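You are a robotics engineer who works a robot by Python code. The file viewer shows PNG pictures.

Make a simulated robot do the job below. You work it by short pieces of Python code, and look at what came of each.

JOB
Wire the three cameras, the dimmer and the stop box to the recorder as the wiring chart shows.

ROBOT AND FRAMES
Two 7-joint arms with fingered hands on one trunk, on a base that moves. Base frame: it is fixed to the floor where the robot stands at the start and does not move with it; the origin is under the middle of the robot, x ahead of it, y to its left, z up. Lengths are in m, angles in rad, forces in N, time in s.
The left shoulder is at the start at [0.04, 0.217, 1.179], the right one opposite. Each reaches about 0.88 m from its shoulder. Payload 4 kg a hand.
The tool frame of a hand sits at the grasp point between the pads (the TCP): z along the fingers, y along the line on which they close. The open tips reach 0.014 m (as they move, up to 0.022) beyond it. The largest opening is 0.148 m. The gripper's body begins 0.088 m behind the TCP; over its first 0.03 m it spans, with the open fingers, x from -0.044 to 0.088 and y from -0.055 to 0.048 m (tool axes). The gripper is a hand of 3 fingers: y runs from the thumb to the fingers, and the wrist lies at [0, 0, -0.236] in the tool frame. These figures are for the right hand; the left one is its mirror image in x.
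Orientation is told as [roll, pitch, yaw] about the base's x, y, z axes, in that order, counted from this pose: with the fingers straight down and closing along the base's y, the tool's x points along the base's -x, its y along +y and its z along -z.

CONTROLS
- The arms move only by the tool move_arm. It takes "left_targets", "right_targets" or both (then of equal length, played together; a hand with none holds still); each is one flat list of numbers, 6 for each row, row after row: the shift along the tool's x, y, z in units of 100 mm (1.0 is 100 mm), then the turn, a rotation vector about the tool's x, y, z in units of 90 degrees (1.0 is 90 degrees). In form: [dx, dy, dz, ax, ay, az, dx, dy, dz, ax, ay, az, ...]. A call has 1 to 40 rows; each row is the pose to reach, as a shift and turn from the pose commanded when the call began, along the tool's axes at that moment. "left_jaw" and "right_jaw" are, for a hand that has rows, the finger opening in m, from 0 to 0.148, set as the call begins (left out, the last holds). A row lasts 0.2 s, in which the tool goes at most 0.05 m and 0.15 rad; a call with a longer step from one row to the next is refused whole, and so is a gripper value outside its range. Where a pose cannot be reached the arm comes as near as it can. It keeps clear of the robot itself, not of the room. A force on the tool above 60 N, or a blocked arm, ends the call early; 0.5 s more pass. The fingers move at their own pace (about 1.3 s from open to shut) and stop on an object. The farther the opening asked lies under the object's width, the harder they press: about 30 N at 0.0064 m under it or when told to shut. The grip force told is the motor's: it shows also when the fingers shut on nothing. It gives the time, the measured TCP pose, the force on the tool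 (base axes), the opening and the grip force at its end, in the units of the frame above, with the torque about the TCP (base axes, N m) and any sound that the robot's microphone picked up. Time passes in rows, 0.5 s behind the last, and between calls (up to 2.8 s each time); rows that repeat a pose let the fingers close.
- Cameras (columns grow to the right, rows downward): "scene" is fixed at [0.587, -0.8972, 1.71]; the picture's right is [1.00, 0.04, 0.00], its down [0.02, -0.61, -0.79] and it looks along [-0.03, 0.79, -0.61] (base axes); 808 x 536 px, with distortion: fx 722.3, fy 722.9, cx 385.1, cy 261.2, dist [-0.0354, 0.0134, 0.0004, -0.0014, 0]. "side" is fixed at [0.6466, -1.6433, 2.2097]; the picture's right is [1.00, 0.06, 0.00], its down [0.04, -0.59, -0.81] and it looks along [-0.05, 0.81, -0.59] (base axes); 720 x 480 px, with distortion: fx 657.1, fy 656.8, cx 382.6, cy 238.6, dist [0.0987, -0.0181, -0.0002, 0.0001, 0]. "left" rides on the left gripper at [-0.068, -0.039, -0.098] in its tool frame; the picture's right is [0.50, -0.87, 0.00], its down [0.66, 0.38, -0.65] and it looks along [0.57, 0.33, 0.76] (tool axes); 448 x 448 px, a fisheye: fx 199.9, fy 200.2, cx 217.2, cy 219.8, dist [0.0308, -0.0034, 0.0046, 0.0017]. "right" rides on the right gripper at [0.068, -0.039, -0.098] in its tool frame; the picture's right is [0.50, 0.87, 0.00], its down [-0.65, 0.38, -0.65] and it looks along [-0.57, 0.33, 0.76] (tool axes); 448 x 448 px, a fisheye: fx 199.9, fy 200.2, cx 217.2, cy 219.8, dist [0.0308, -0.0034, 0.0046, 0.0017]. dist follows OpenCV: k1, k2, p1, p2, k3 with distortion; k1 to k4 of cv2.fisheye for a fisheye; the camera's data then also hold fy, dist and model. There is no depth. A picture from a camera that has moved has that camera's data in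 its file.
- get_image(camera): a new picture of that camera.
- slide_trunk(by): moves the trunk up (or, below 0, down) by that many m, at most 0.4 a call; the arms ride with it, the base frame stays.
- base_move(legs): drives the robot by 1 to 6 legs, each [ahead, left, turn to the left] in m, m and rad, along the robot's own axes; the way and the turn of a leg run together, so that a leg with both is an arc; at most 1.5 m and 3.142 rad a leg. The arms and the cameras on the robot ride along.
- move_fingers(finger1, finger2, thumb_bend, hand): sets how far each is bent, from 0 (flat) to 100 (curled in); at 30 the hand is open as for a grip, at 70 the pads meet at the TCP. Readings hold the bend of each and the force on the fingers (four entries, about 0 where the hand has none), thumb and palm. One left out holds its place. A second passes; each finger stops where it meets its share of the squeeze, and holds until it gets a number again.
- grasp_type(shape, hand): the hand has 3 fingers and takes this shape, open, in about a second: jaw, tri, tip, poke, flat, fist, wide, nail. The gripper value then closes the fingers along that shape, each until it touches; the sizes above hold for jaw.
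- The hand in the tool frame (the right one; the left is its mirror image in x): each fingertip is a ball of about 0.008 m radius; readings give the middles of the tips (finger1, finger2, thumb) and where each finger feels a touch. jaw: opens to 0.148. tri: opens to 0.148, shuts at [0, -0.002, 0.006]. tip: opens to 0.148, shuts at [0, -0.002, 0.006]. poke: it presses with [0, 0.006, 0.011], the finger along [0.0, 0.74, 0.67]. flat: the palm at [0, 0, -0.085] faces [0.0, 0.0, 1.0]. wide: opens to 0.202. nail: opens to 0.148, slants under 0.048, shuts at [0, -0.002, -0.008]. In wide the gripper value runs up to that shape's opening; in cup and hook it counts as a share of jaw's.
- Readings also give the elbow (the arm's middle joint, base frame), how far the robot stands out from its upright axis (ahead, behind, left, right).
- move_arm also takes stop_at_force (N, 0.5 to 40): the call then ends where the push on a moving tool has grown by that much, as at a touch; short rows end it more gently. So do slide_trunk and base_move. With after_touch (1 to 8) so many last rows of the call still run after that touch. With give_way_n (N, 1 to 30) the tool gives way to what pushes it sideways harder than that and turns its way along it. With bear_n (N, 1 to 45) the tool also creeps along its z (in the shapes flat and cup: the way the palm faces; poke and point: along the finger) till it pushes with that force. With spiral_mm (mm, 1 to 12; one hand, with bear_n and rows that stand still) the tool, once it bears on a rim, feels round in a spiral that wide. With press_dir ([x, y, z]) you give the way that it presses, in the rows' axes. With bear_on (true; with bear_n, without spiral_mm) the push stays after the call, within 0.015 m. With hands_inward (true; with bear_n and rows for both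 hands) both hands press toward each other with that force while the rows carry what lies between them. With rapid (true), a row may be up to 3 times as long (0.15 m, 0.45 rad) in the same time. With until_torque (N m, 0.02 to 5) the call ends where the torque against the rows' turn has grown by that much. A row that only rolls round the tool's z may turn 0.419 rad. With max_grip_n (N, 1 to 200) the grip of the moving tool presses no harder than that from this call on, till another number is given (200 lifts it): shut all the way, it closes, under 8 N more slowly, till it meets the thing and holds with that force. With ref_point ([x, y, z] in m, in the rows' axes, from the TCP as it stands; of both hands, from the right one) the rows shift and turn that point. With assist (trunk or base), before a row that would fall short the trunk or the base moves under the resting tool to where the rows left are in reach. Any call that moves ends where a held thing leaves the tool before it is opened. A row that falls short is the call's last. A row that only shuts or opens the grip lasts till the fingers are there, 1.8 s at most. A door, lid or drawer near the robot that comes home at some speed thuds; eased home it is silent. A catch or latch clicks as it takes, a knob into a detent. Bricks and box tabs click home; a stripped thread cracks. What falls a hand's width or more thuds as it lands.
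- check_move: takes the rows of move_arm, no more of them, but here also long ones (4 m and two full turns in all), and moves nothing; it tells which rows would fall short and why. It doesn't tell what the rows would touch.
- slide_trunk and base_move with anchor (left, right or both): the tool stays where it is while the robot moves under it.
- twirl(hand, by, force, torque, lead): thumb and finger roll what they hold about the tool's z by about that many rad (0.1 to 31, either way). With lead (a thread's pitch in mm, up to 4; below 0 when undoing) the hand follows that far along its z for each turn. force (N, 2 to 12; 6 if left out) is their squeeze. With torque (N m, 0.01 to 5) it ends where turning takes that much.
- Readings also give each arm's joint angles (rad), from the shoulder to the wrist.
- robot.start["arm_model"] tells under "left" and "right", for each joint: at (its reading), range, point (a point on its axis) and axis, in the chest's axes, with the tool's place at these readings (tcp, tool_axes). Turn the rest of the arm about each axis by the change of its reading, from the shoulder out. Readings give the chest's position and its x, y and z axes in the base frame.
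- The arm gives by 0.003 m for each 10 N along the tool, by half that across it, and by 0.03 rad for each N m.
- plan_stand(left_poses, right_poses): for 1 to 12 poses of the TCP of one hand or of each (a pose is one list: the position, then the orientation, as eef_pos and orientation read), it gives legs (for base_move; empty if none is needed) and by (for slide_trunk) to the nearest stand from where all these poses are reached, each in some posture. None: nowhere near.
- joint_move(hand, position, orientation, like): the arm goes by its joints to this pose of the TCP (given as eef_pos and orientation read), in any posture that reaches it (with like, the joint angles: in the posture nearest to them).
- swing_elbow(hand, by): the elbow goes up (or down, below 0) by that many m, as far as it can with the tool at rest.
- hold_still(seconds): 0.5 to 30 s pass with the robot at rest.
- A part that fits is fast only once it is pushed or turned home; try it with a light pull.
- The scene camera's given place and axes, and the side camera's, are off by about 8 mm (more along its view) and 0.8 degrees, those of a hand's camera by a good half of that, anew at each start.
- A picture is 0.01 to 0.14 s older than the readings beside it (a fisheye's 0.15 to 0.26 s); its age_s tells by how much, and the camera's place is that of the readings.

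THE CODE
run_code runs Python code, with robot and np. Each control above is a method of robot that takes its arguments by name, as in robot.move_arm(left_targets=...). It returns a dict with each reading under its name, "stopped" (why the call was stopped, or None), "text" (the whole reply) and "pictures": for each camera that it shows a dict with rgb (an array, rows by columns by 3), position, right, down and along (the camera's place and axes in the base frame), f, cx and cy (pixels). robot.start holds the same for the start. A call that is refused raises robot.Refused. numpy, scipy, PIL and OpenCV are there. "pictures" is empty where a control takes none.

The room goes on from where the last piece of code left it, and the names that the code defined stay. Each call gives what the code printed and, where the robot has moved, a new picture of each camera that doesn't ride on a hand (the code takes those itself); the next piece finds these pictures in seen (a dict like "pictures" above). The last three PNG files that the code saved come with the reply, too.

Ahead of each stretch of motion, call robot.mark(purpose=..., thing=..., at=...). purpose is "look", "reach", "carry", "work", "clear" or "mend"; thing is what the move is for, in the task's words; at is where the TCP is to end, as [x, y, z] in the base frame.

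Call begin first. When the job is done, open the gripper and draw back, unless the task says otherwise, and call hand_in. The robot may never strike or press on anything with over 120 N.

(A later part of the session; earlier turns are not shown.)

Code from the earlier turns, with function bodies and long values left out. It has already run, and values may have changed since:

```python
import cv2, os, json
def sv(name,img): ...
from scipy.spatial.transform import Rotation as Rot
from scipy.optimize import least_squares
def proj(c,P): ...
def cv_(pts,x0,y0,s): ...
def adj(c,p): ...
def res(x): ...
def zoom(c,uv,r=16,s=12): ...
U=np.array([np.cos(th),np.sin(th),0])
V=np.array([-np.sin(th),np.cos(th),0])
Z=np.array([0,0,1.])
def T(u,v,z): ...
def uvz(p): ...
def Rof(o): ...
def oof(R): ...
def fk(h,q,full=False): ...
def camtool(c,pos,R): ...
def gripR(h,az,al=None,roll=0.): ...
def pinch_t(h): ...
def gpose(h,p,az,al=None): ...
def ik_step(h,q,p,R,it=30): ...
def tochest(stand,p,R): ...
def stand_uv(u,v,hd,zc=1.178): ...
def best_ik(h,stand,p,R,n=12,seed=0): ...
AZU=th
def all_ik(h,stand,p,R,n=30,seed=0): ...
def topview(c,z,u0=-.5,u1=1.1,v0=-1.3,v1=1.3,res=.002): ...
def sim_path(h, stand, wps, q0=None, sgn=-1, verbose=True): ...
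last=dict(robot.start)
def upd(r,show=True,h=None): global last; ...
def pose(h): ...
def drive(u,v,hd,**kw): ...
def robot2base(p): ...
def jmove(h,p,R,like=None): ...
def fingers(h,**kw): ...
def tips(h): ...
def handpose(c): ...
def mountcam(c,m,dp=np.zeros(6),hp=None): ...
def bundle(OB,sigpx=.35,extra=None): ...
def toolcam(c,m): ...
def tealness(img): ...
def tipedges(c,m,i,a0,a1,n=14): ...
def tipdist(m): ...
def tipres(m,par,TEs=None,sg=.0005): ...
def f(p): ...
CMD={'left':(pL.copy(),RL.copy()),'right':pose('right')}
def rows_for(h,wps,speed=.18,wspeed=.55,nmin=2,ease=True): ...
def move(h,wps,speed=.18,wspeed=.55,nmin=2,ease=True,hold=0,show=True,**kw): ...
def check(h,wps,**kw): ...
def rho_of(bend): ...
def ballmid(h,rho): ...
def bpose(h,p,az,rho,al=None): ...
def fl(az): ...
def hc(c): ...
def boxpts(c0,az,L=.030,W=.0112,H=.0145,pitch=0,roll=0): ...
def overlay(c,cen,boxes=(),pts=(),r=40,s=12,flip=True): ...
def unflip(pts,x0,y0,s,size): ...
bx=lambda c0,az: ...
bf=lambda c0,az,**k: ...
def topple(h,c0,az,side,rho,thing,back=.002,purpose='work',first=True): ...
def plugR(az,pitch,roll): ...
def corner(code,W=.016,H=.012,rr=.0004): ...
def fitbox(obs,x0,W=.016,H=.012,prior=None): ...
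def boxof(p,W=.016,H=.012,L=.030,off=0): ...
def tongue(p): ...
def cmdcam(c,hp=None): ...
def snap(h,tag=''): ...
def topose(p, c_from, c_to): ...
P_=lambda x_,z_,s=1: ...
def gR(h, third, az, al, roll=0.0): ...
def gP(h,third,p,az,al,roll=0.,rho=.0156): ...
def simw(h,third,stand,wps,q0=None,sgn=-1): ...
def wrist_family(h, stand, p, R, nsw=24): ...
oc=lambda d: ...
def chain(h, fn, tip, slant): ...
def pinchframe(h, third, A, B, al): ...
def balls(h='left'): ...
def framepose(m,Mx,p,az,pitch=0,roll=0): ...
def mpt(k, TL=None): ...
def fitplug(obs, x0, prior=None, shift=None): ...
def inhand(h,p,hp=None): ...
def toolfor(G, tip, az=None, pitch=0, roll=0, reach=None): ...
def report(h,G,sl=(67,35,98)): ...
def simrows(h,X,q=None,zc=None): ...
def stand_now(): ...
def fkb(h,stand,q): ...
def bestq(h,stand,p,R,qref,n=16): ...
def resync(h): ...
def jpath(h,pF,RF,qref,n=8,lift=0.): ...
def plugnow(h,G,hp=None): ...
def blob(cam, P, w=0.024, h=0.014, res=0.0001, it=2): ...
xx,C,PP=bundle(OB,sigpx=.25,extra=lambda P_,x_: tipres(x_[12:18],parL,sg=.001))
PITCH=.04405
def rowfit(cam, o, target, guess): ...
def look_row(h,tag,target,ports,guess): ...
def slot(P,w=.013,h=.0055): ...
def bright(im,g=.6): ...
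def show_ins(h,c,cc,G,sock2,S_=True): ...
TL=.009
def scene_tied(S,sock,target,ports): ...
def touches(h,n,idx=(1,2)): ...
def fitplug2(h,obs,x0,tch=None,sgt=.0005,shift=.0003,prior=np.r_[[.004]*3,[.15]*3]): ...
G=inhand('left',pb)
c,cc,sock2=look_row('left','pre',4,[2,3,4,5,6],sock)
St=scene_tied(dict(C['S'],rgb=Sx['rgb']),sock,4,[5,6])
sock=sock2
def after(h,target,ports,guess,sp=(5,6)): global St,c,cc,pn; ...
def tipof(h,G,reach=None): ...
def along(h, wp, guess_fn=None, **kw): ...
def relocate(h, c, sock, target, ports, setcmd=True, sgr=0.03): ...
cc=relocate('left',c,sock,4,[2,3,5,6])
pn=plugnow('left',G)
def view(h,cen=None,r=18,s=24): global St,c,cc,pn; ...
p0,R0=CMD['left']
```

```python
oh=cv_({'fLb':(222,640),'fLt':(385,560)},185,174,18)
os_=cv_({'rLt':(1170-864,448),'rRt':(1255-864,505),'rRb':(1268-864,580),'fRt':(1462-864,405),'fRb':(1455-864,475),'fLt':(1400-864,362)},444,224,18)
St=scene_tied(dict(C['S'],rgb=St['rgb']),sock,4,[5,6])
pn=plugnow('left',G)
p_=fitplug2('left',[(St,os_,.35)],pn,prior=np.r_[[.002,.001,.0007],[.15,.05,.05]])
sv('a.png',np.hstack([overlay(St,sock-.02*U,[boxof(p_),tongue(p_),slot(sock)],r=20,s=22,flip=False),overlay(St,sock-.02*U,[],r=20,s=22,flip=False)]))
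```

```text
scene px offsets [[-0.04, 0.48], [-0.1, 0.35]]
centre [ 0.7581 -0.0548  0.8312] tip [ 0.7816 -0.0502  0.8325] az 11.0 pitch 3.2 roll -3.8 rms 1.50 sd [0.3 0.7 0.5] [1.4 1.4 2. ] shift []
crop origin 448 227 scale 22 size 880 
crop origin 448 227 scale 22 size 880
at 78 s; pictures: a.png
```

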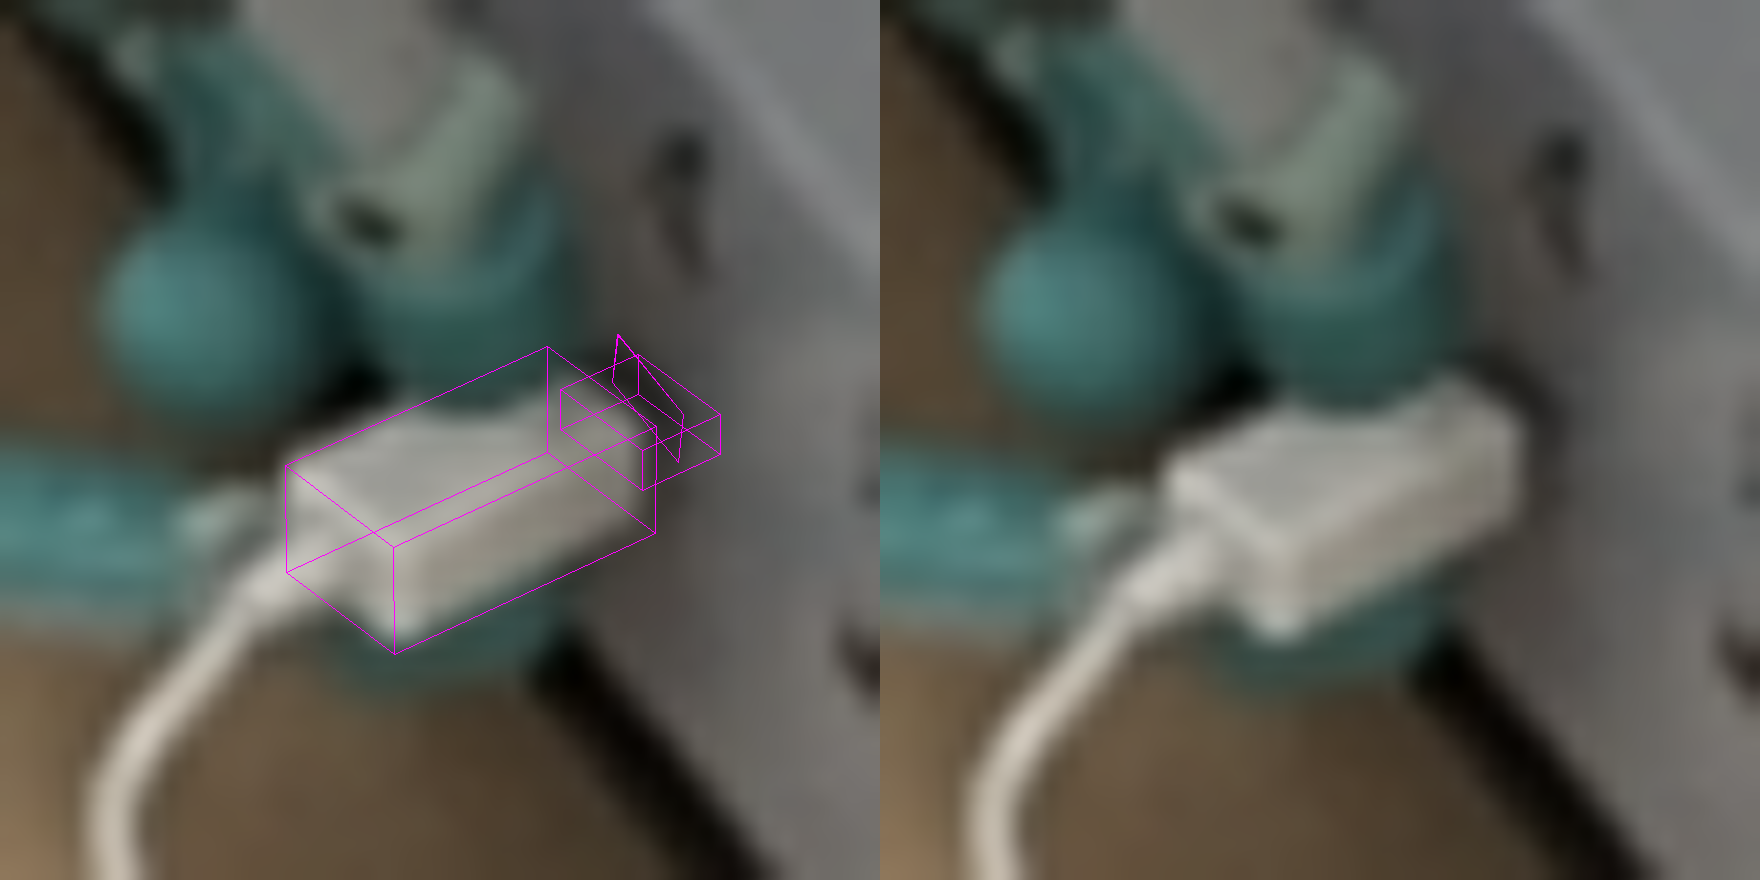

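```python
p0,R0=CMD['left']
r=move('left',[(p0+.0008*U+.003*V+.0003*Z,R0)],speed=.003,ease=False,hold=4); tips('left'); print(uvz(last['left_torque']))
view('left',r=24,s=18)
```

```text
t 80.5 left uvz [ 0.7646 -0.0393  0.8387] F [-4.  -1.6 -0.9] w 0.0095 gf 6.2 q [ 1.14  1.38 -2.06  1.75  1.49  0.7   2.3 ]
  rows 10 err mm [ 0.1 -2.4  1.1] rot [ 0.003  0.002 -0.014]
bend [88.0, 66.0, 65.0] rho [0.0166 0.012  0.0092] z [-0.0227  0.0081 -0.0045] ff [0.0, 5.8, 0.0, 0.0, 5.8, 0.0] w 0.0095 gf 6.2 {'left_touch': [None, [0.0092, 0.0042, 0.0085], [0.0038, -0.0063, 0.0043]]}
[-0.0143  0.0172 -0.03  ]
tip cmd [ 4.9  2.6 -0.7] [ 8.  -0.  -0.1]
crop origin 185 174 scale 18 size 864 
crop origin 444 223 scale 18 size 864
at 81 s; pictures: scene, side, a.png
```

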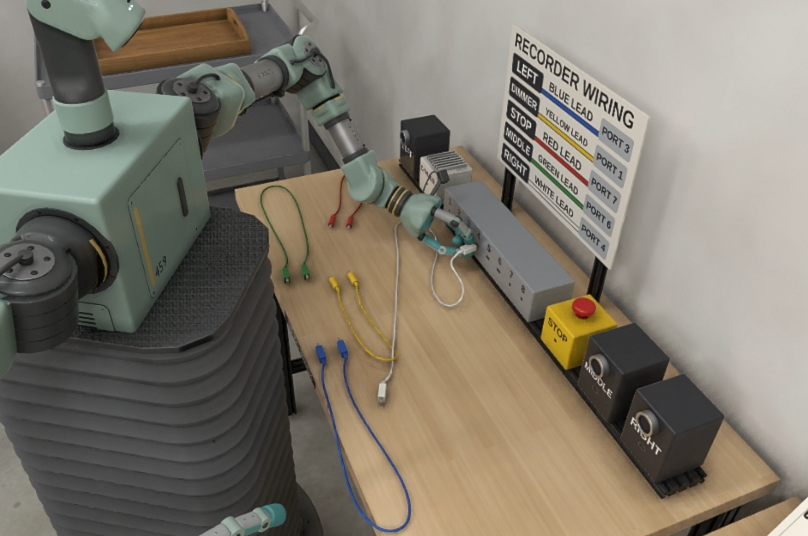

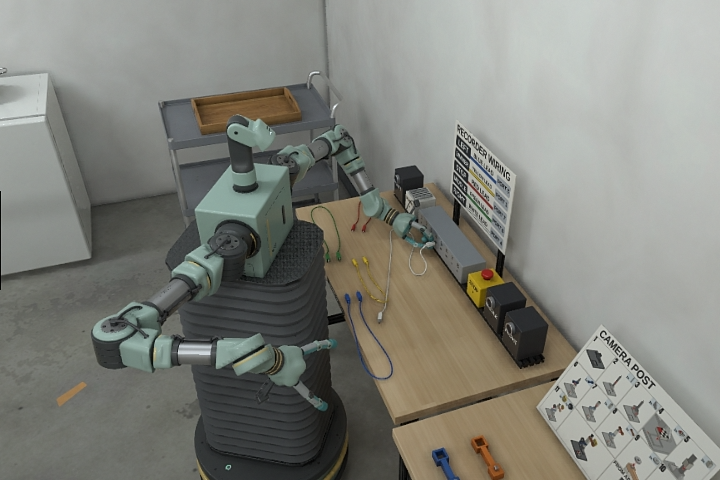

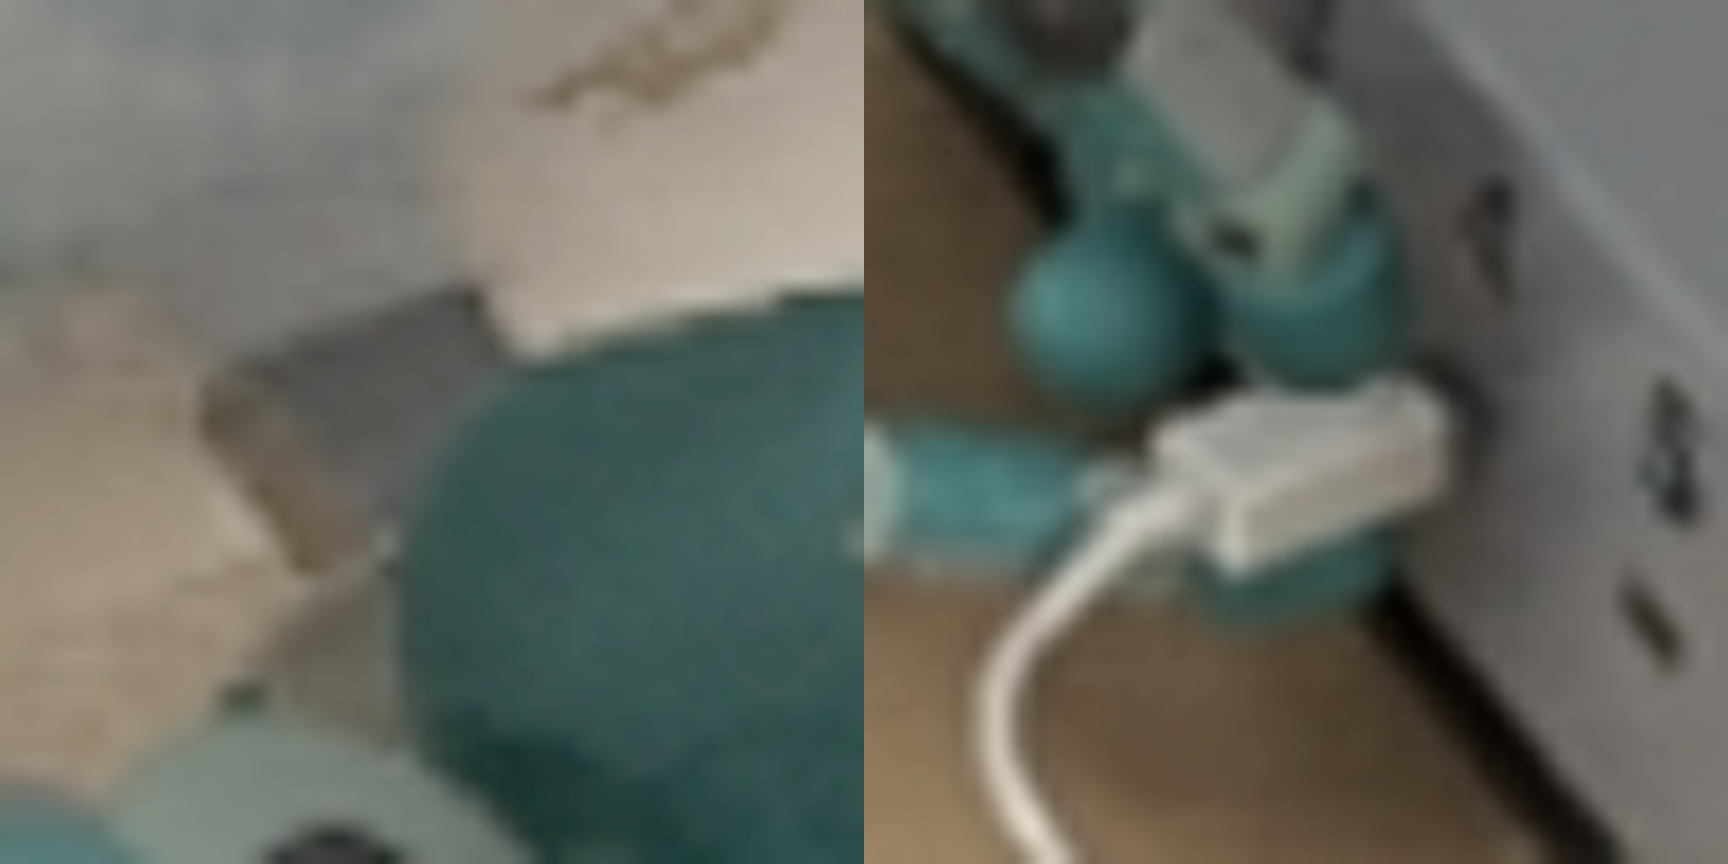

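```python
os_=cv_({'rLt':(1153-864,437),'rRt':(1232-864,505),'rRb':(1238-864,578),'fRt':(1448-864,420),'fRb':(1442-864,490)},444,223,18)
def fit_in(os_,St,x0,sock):
    # plug whose tongue lies in the slot's mouth: depth, yaw, pitch, roll
    def mk(x):
        R=plugR(AZU+x[1],x[2],x[3]); return np.r_[sock+x[4]*V+x[5]*Z-R[:,0]*(.015+TL-x[0]),AZU+x[1],x[2],x[3]]
    def f(x):
        p=mk(x); R=plugR(*p[3:]); return np.r_[((proj(St,[p[:3]+R@mpt(k,) *np.array([1,1,1]) for k in os_])-np.array(list(os_.values())))/.35).ravel(),x[3]/.06,x[4]/.0004,x[5]/.0004]
    so=least_squares(f,x0,x_scale=[.001,.05,.05,.05,.001,.001]); x=so.x; sd=np.sqrt(np.diag(np.linalg.inv(so.jac.T@so.jac)))
    print('depth %.1f yaw %.1f pitch %.1f roll %.1f'%(x[0]*1000,*np.degrees(x[1:4])),'rms %.2f'%np.sqrt(np.mean(so.fun**2)),'sd',round(sd[0]*1000,1),np.degrees(sd[1:4]).round(1)); return mk(x)
p_=fit_in(os_,St,np.r_[.002,.05,0,0,0,0],sock)
sv('a.png',np.hstack([overlay(St,sock-.02*U,[boxof(p_),tongue(p_),slot(sock)],r=20,s=22,flip=False),overlay(St,sock-.02*U,[],r=20,s=22,flip=False)]))
g=inhand('left',p_,pose('left')); print([((t-g[0])@g[1]*1000).round(1) for t in touches('left',2)])
sv('b.png',cv2.resize(c['rgb'],None,fx=2,fy=2,interpolation=cv2.INTER_CUBIC))
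```

```text
depth 1.1 yaw 9.4 pitch 2.1 roll -1.3 rms 0.58 sd 0.9 [2.  1.9 2.2]
crop origin 448 227 scale 22 size 880 
crop origin 448 227 scale 22 size 880 
[array([ 7.4,  3.7, -3.8]), array([8.8, 4.1, 8.4])]
at 81 s; pictures: a.png, b.png
```

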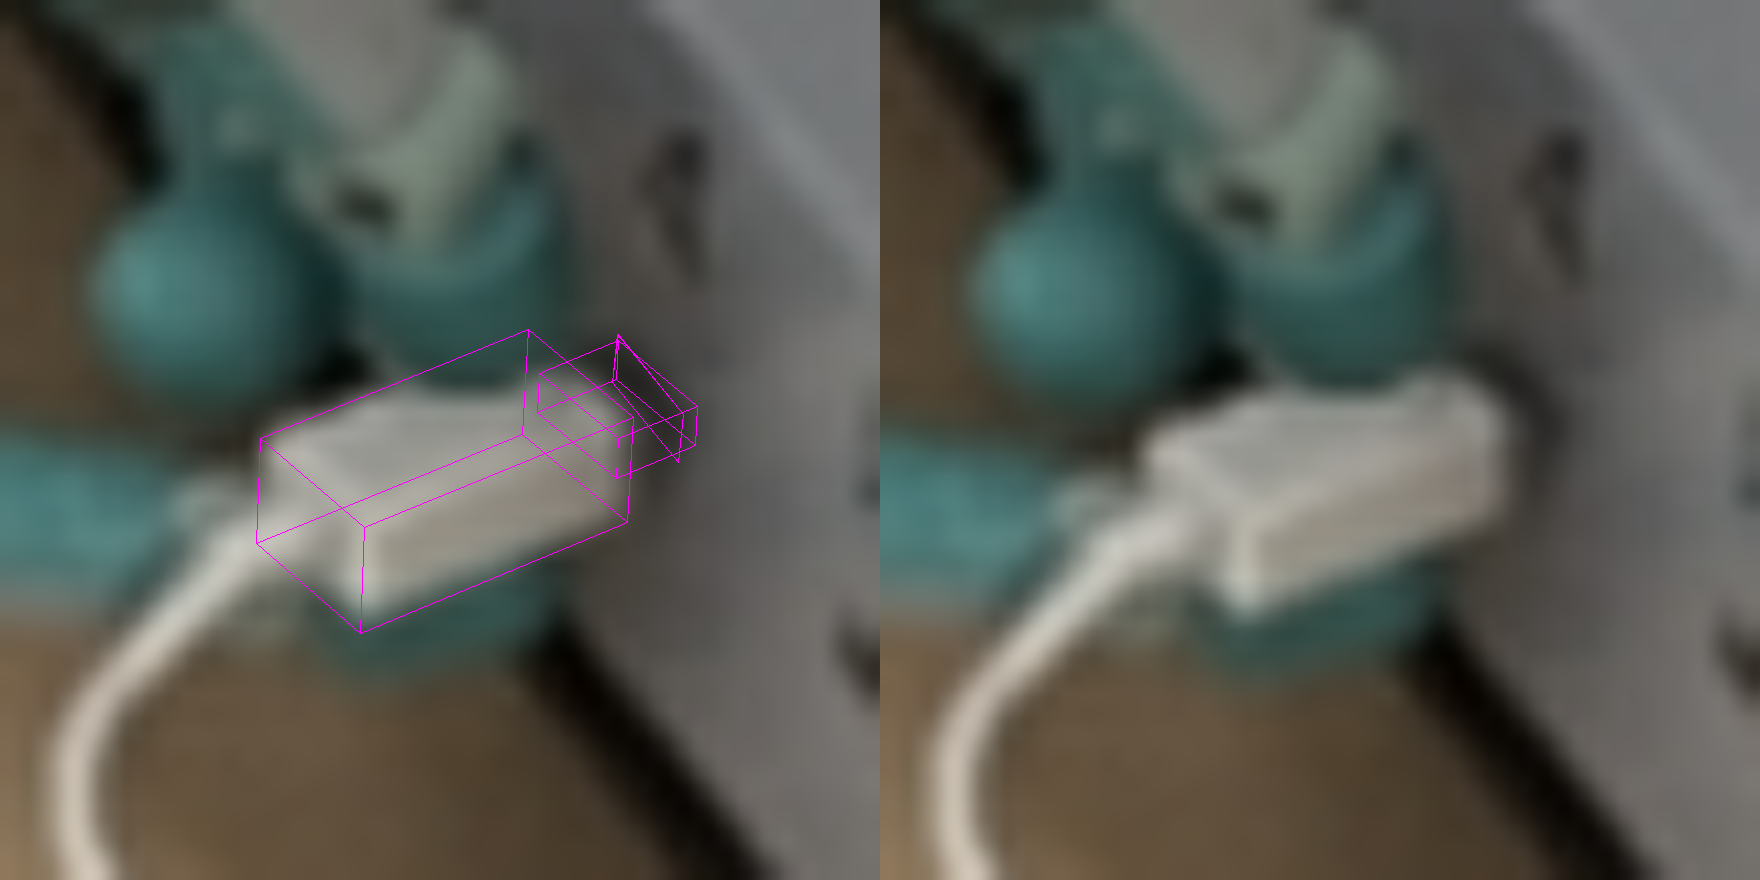

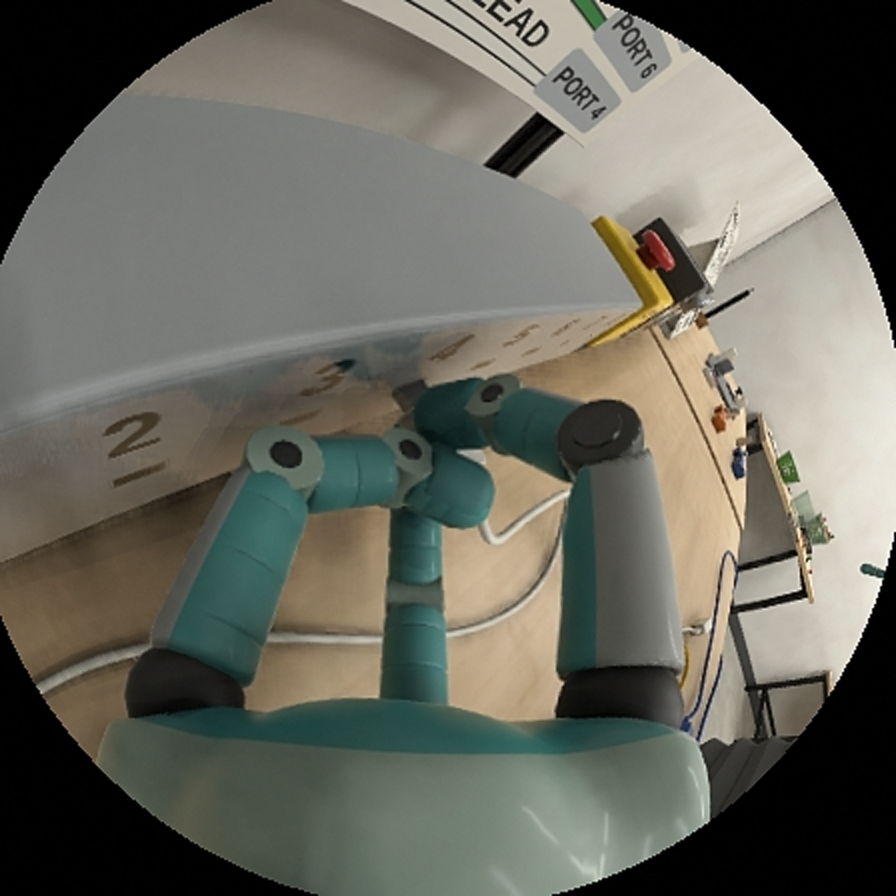

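```python
p0,R0=CMD['left']
r=move('left',[(p0+.003*V+.0003*Z,R0)],speed=.003,ease=False,hold=4); tips('left'); print(uvz(last['left_torque']))
view('left',r=24,s=18)
```

```text
t 82.6 left uvz [ 0.7642 -0.0362  0.838 ] F [-2.  -0.6  0. ] w 0.0096 gf 5.6 q [ 1.14  1.39 -2.06  1.75  1.48  0.7   2.31]
  rows 10 err mm [-0.3 -2.3  0.1] rot [ 0.003  0.001 -0.014]
bend [88.0, 66.0, 65.0] rho [0.0166 0.0129 0.0088] z [-0.0227  0.0095 -0.0029] ff [0.0, 5.7, 0.0, 0.0, 5.6, 0.1] w 0.0096 gf 5.6 {'left_touch': [None, [0.0099, 0.0045, 0.0077], [0.0037, -0.0052, 0.0039]]}
[-0.0172 -0.0143 -0.02  ]
tip cmd [ 4.9  5.6 -0.4] [ 8.  -0.  -0.1]
crop origin 185 174 scale 18 size 864 
crop origin 444 223 scale 18 size 864
at 83 s; pictures: scene, side, a.png
```

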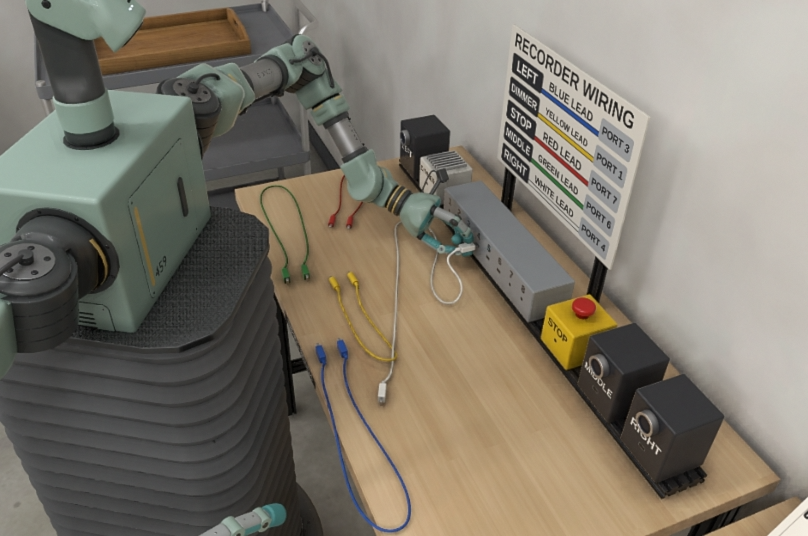

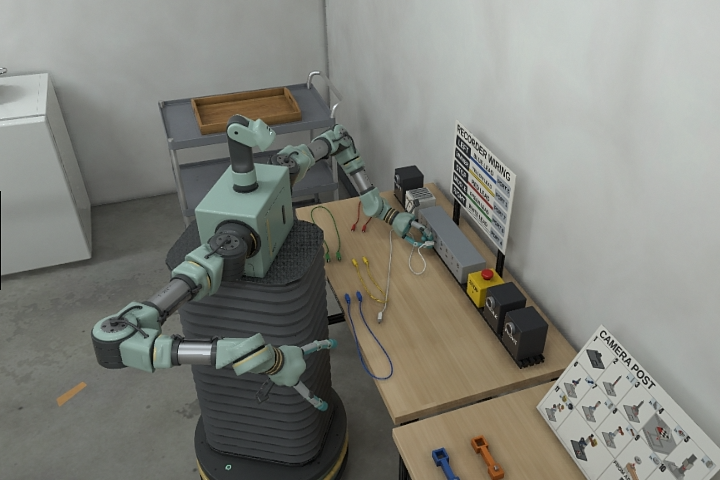

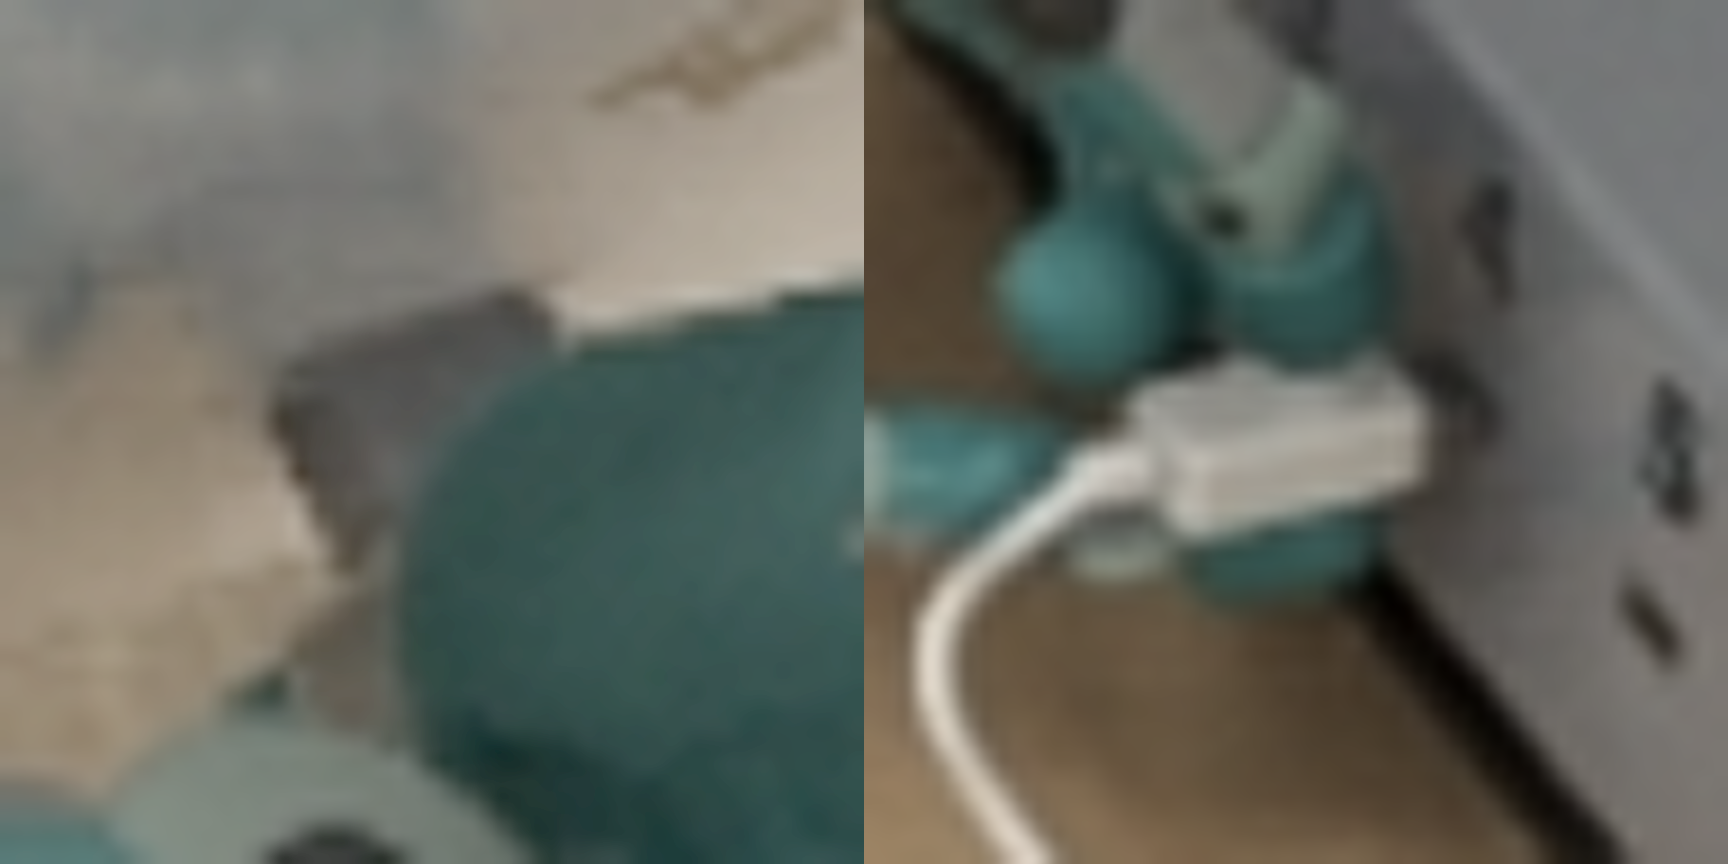

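```python
os_=cv_({'rLt':(1135-864,395),'rRt':(1195-864,462),'rRb':(1195-864,540),'fRt':(1428-864,402),'fRb':(1420-864,475)},444,223,18)
p_=fit_in(os_,St,np.r_[.002,.05,0,0,0,0],sock)
p0,R0=CMD['left']
r=move('left',[(p0+.002*U,R0)],speed=.003,ease=False,hold=4); tips('left'); print(uvz(last['left_torque']))
view('left',r=24,s=18)
```

```text
depth 0.5 yaw 1.0 pitch -0.8 roll -3.6 rms 0.82 sd 0.9 [2.3 2.  2.2]
t 84.3 left uvz [ 0.765 -0.034  0.838] F [-4.5 -0.5  1. ] w 0.0095 gf 6.6 q [ 1.14  1.38 -2.06  1.74  1.47  0.69  2.32]
  rows 8 err mm [-1.6 -0.1  0.1] rot [ 0.005  0.    -0.014]
bend [88.0, 66.0, 65.0] rho [0.0166 0.0129 0.0089] z [-0.0227  0.0095 -0.004 ] ff [0.1, 5.8, 0.1, 0.1, 6.1, 0.0] w 0.0095 gf 6.6 {'left_touch': [None, [0.0103, 0.0041, 0.0079], [0.0041, -0.0065, 0.0047]]}
[ 0.0132  0.0052 -0.01  ]
tip cmd [ 6.9  5.6 -0.4] [ 8.  -0.  -0.1]
crop origin 185 174 scale 18 size 864 
crop origin 444 223 scale 18 size 864
at 84 s; pictures: scene, side, a.png
```

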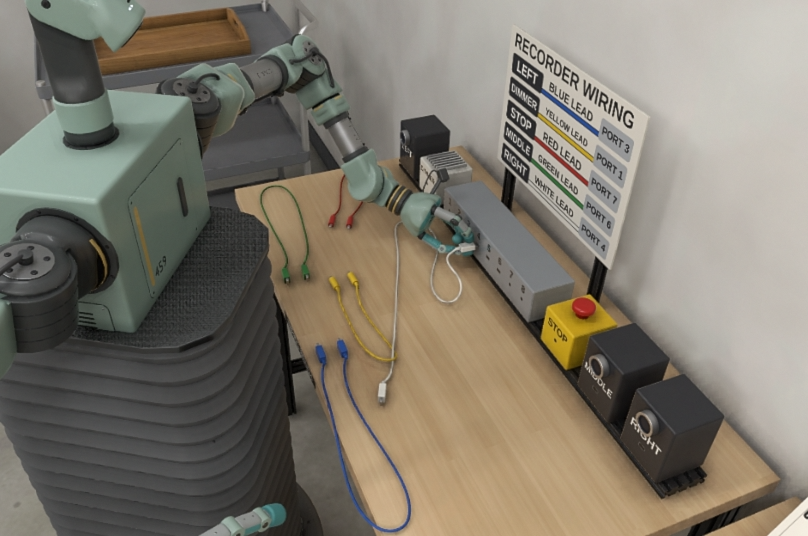

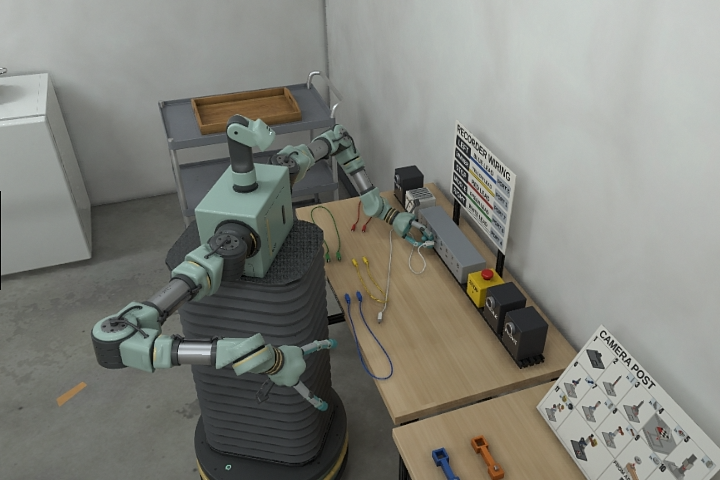

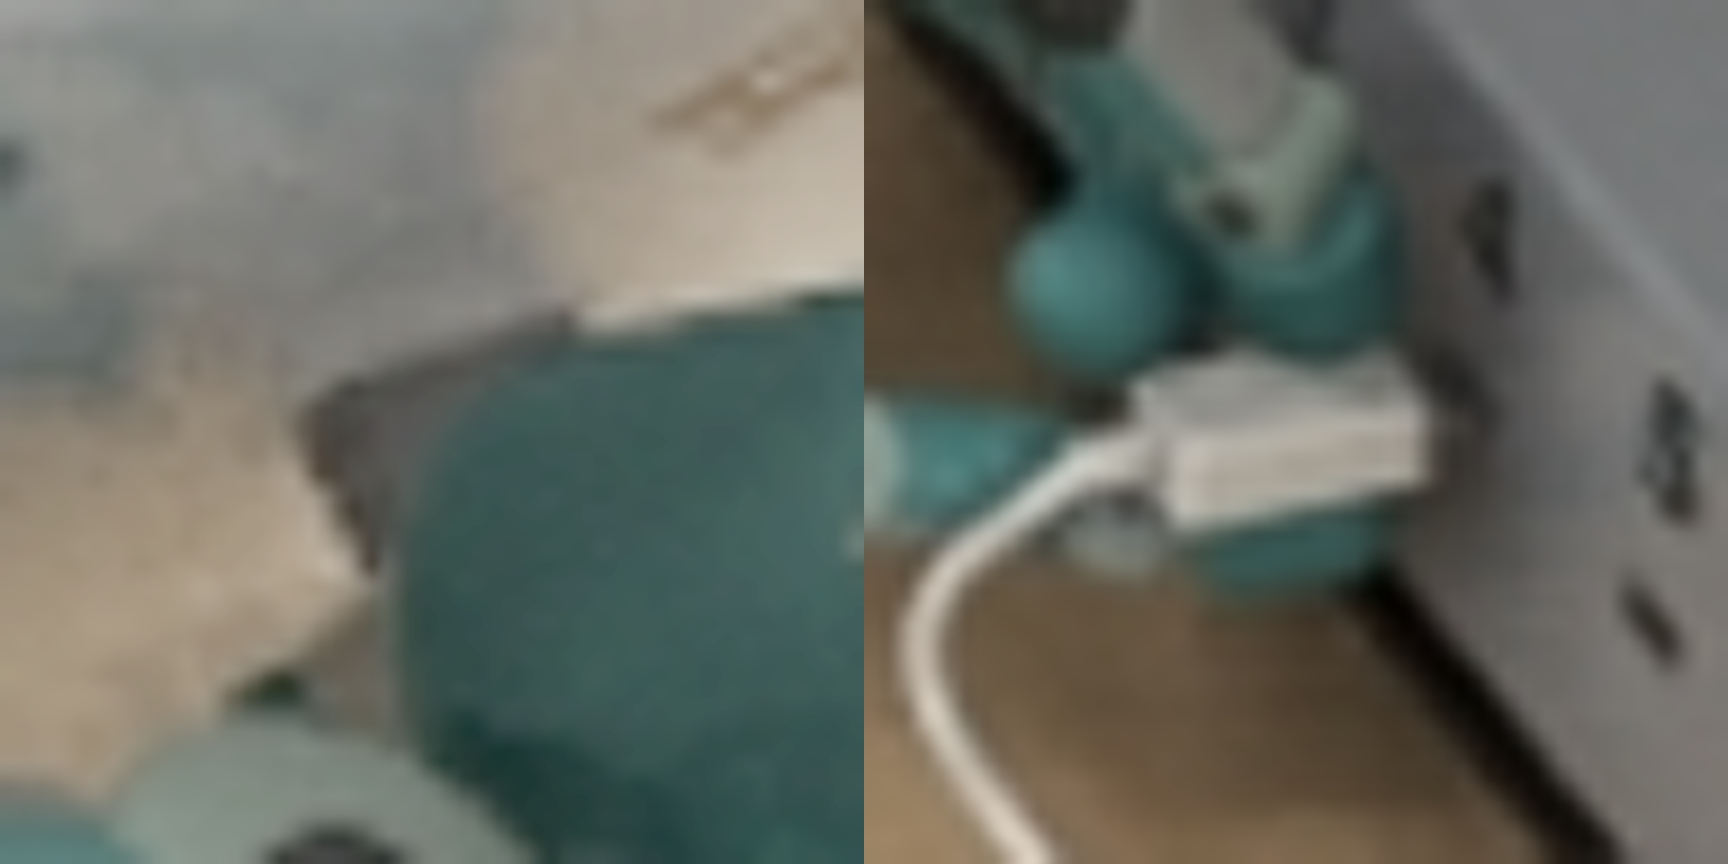

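```python
p0,R0=CMD['left']
r=move('left',[(p0-.0006*U-.002*V,R0)],speed=.004,ease=False,hold=0,show=False)
r=fingers('left',finger2=73,thumb_bend=73); print(uvz(last['left_contact_force']),last['left_fingertips'])
view('left',r=24,s=18)
```

```text
bend [88.0, 65.0, 70.0] rho [0.0166 0.0149 0.0047] z [-0.0227  0.0092  0.0006] ff [0.0, 8.8, 0.0, 0.0, 15.7, 0.0] w 0.0135 gf 12.1 {'left_touch': [None, [0.0099, 0.0088, 0.0073], [0.0038, -0.0025, 0.0077]]}
[-2.7217  1.5141  7.    ] [[0.0139, -0.009, -0.0227], [0.0104, 0.0107, 0.0092], [0.0, -0.0047, 0.0006]]
tip cmd [ 6.3  3.6 -0.4] [ 8.  -0.  -0.1]
crop origin 185 174 scale 18 size 864 
crop origin 444 223 scale 18 size 864
at 86 s; pictures: scene, side, a.png
```

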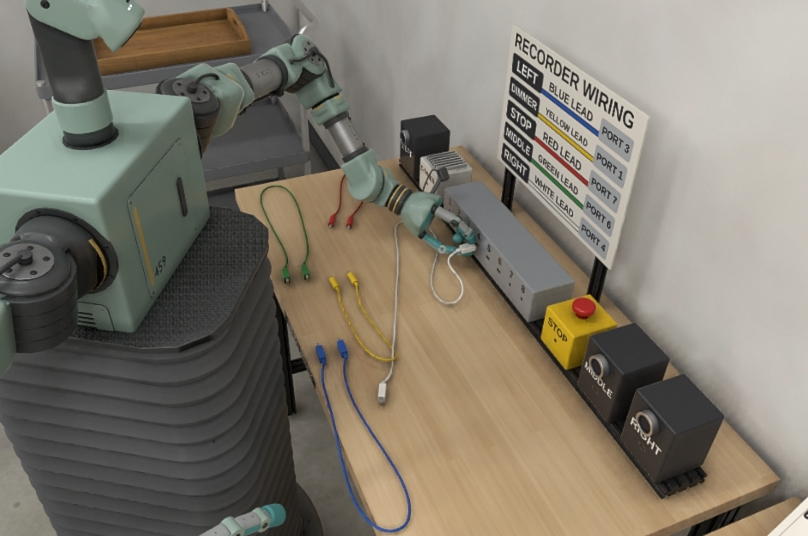

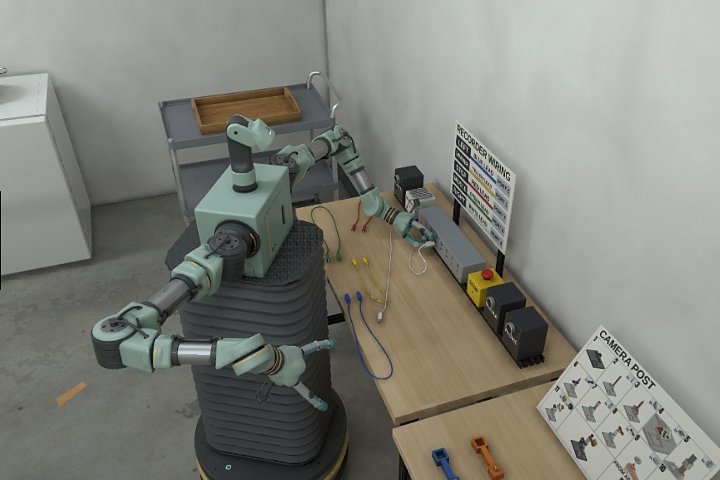

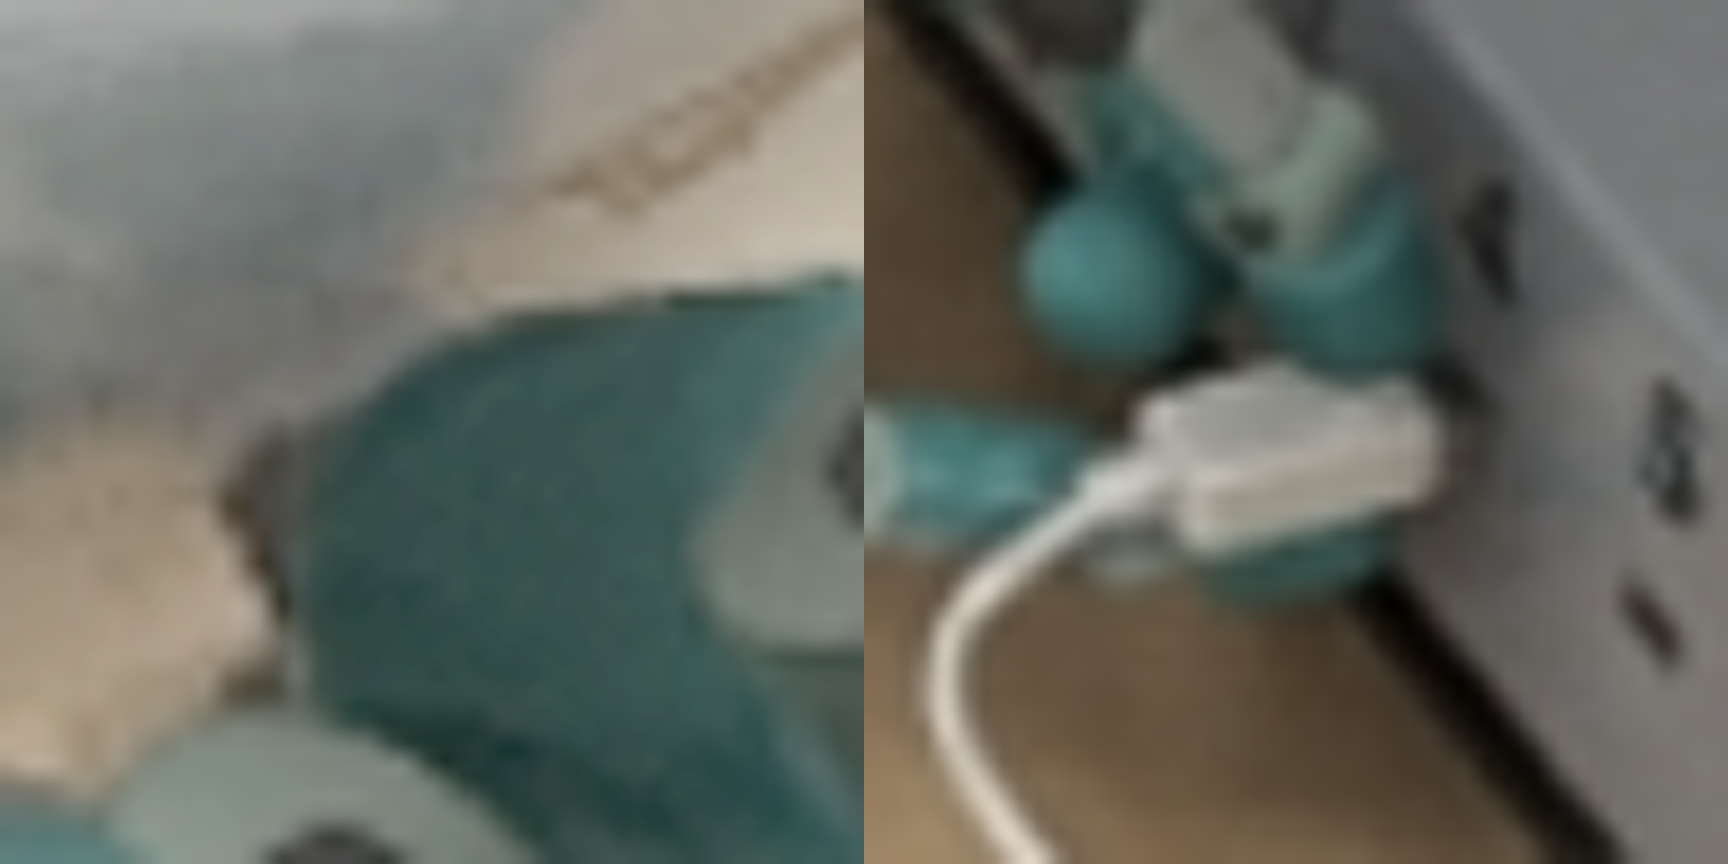

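```python
r=upd(robot.hold_still(seconds=.5),h='left'); tips('left'); print(last['left_fingertips'],uvz(last['left_torque']))
view('left',r=24,s=18)
```

```text
t 86.7 left uvz [ 0.7655 -0.0354  0.843 ] F [-2.2  0.9  6.9] w 0.0134 gf 12.3 q [ 1.14  1.38 -2.06  1.74  1.48  0.7   2.31]
bend [88.0, 65.0, 70.0] rho [0.0166 0.0149 0.0047] z [-0.0227  0.0092  0.0006] ff [0.0, 9.1, 0.1, 0.0, 15.9, 0.0] w 0.0134 gf 12.3 {'left_touch': [None, [0.011, 0.0091, 0.0082], [0.0029, -0.0021, 0.0061]]}
[[0.0139, -0.009, -0.0227], [0.0104, 0.0107, 0.0092], [0.0, -0.0047, 0.0006]] [-0.052  -0.1192  0.03  ]
tip cmd [ 6.3  3.6 -0.4] [ 8.  -0.  -0.1]
crop origin 185 174 scale 18 size 864 
crop origin 444 223 scale 18 size 864
at 87 s; pictures: scene, side, a.png
```

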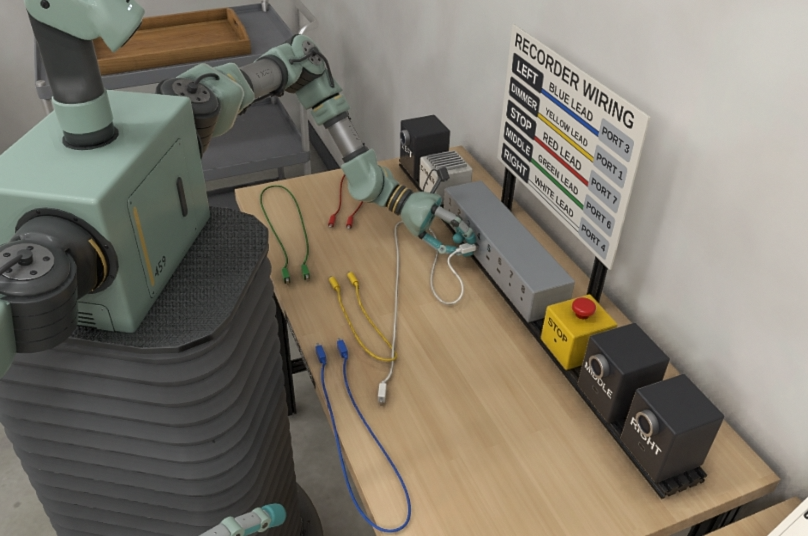

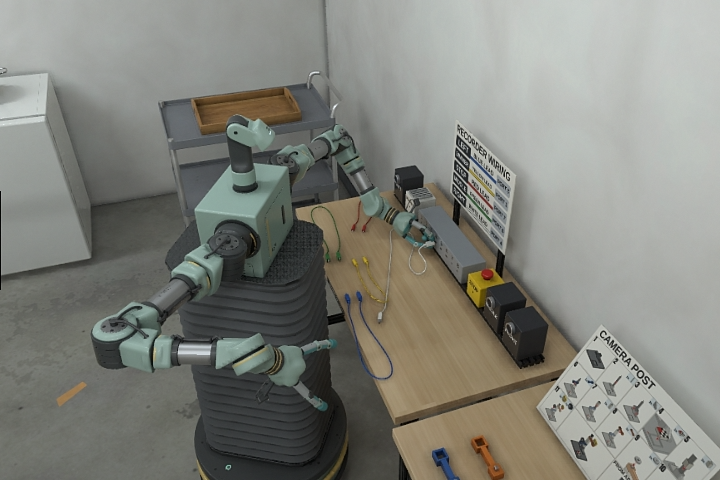

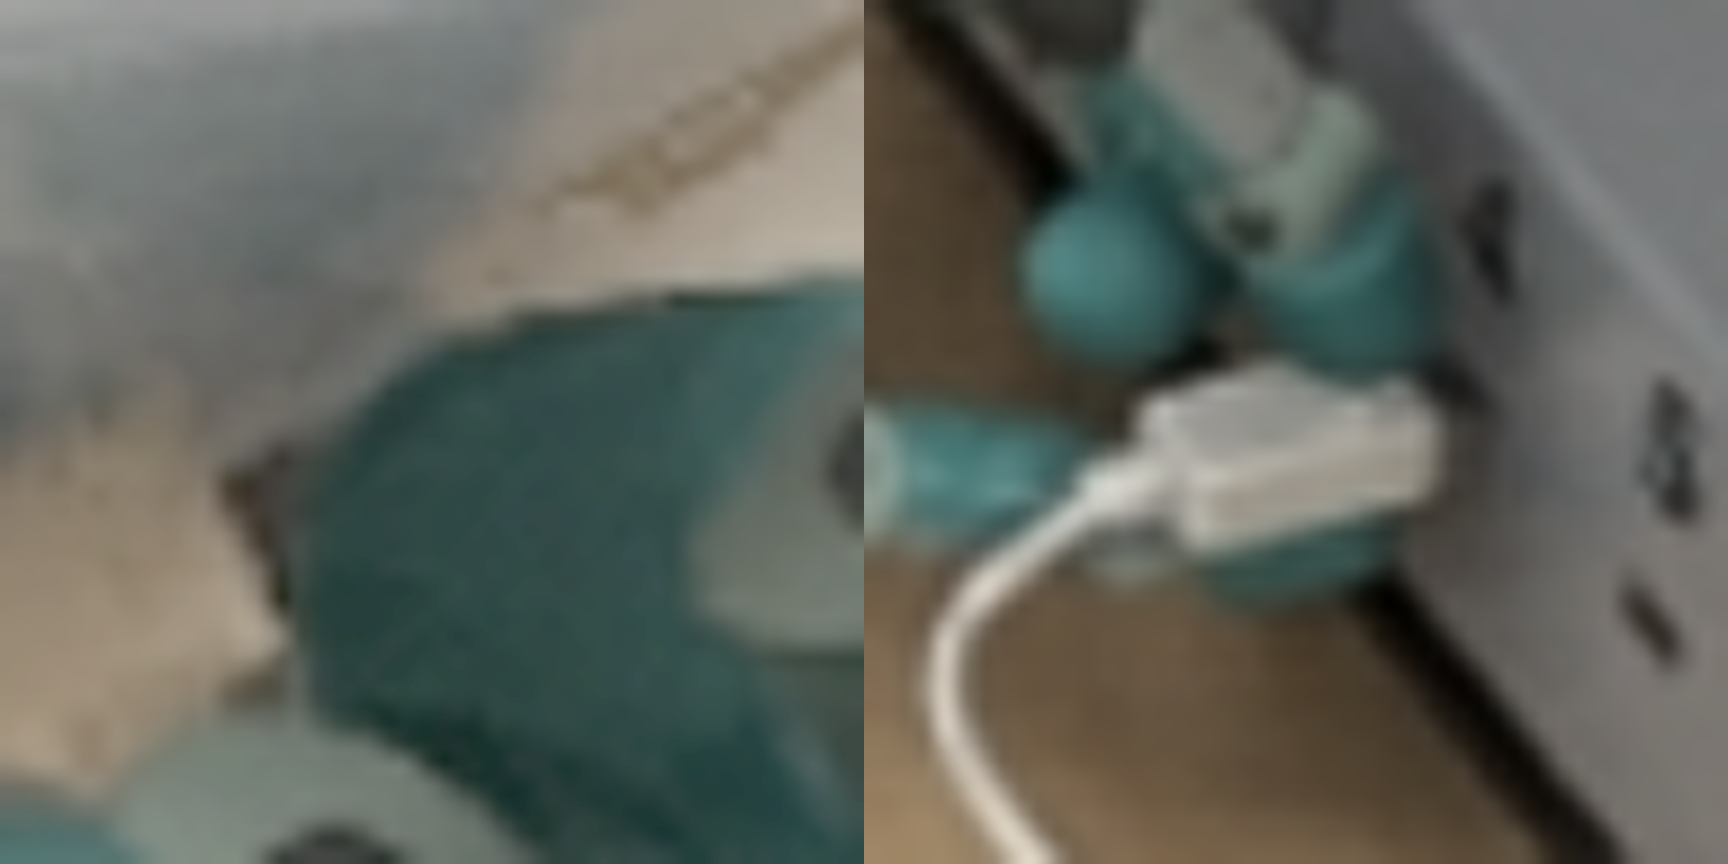

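```python
p0,R0=CMD['left']
r=move('left',[(p0+.0003*U+.0005*V+.006*Z,R0)],speed=.006,ease=False,hold=4); tips('left'); print(last['left_fingertips'],uvz(last['left_torque']))
view('left',r=24,s=18)
```

```text
t 88.8 left uvz [ 0.7665 -0.0382  0.8439] F [ 0.2 -1.1  0.5] w 0.0134 gf 10.3 q [ 1.15  1.4  -2.05  1.76  1.49  0.67  2.3 ]
  rows 10 err mm [ 0.3 -2.8 -0. ] rot [ 0.001  0.002 -0.013]
bend [88.0, 64.0, 71.0] rho [0.0166 0.0162 0.0032] z [-0.0227  0.0095  0.0005] ff [0.0, 9.7, 0.0, 0.0, 10.6, 0.0] w 0.0134 gf 10.3 {'left_touch': [None, [0.0106, 0.0086, 0.0082], [0.0038, -0.0003, 0.0069]]}
[[0.0139, -0.009, -0.0227], [0.0123, 0.0105, 0.0095], [0.0004, -0.0032, 0.0005]] [-0.0132 -0.0052 -0.02  ]
tip cmd [6.6 4.1 5.6] [ 8.  -0.  -0.1]
crop origin 185 174 scale 18 size 864 
crop origin 444 223 scale 18 size 864
at 89 s; pictures: scene, side, a.png
```

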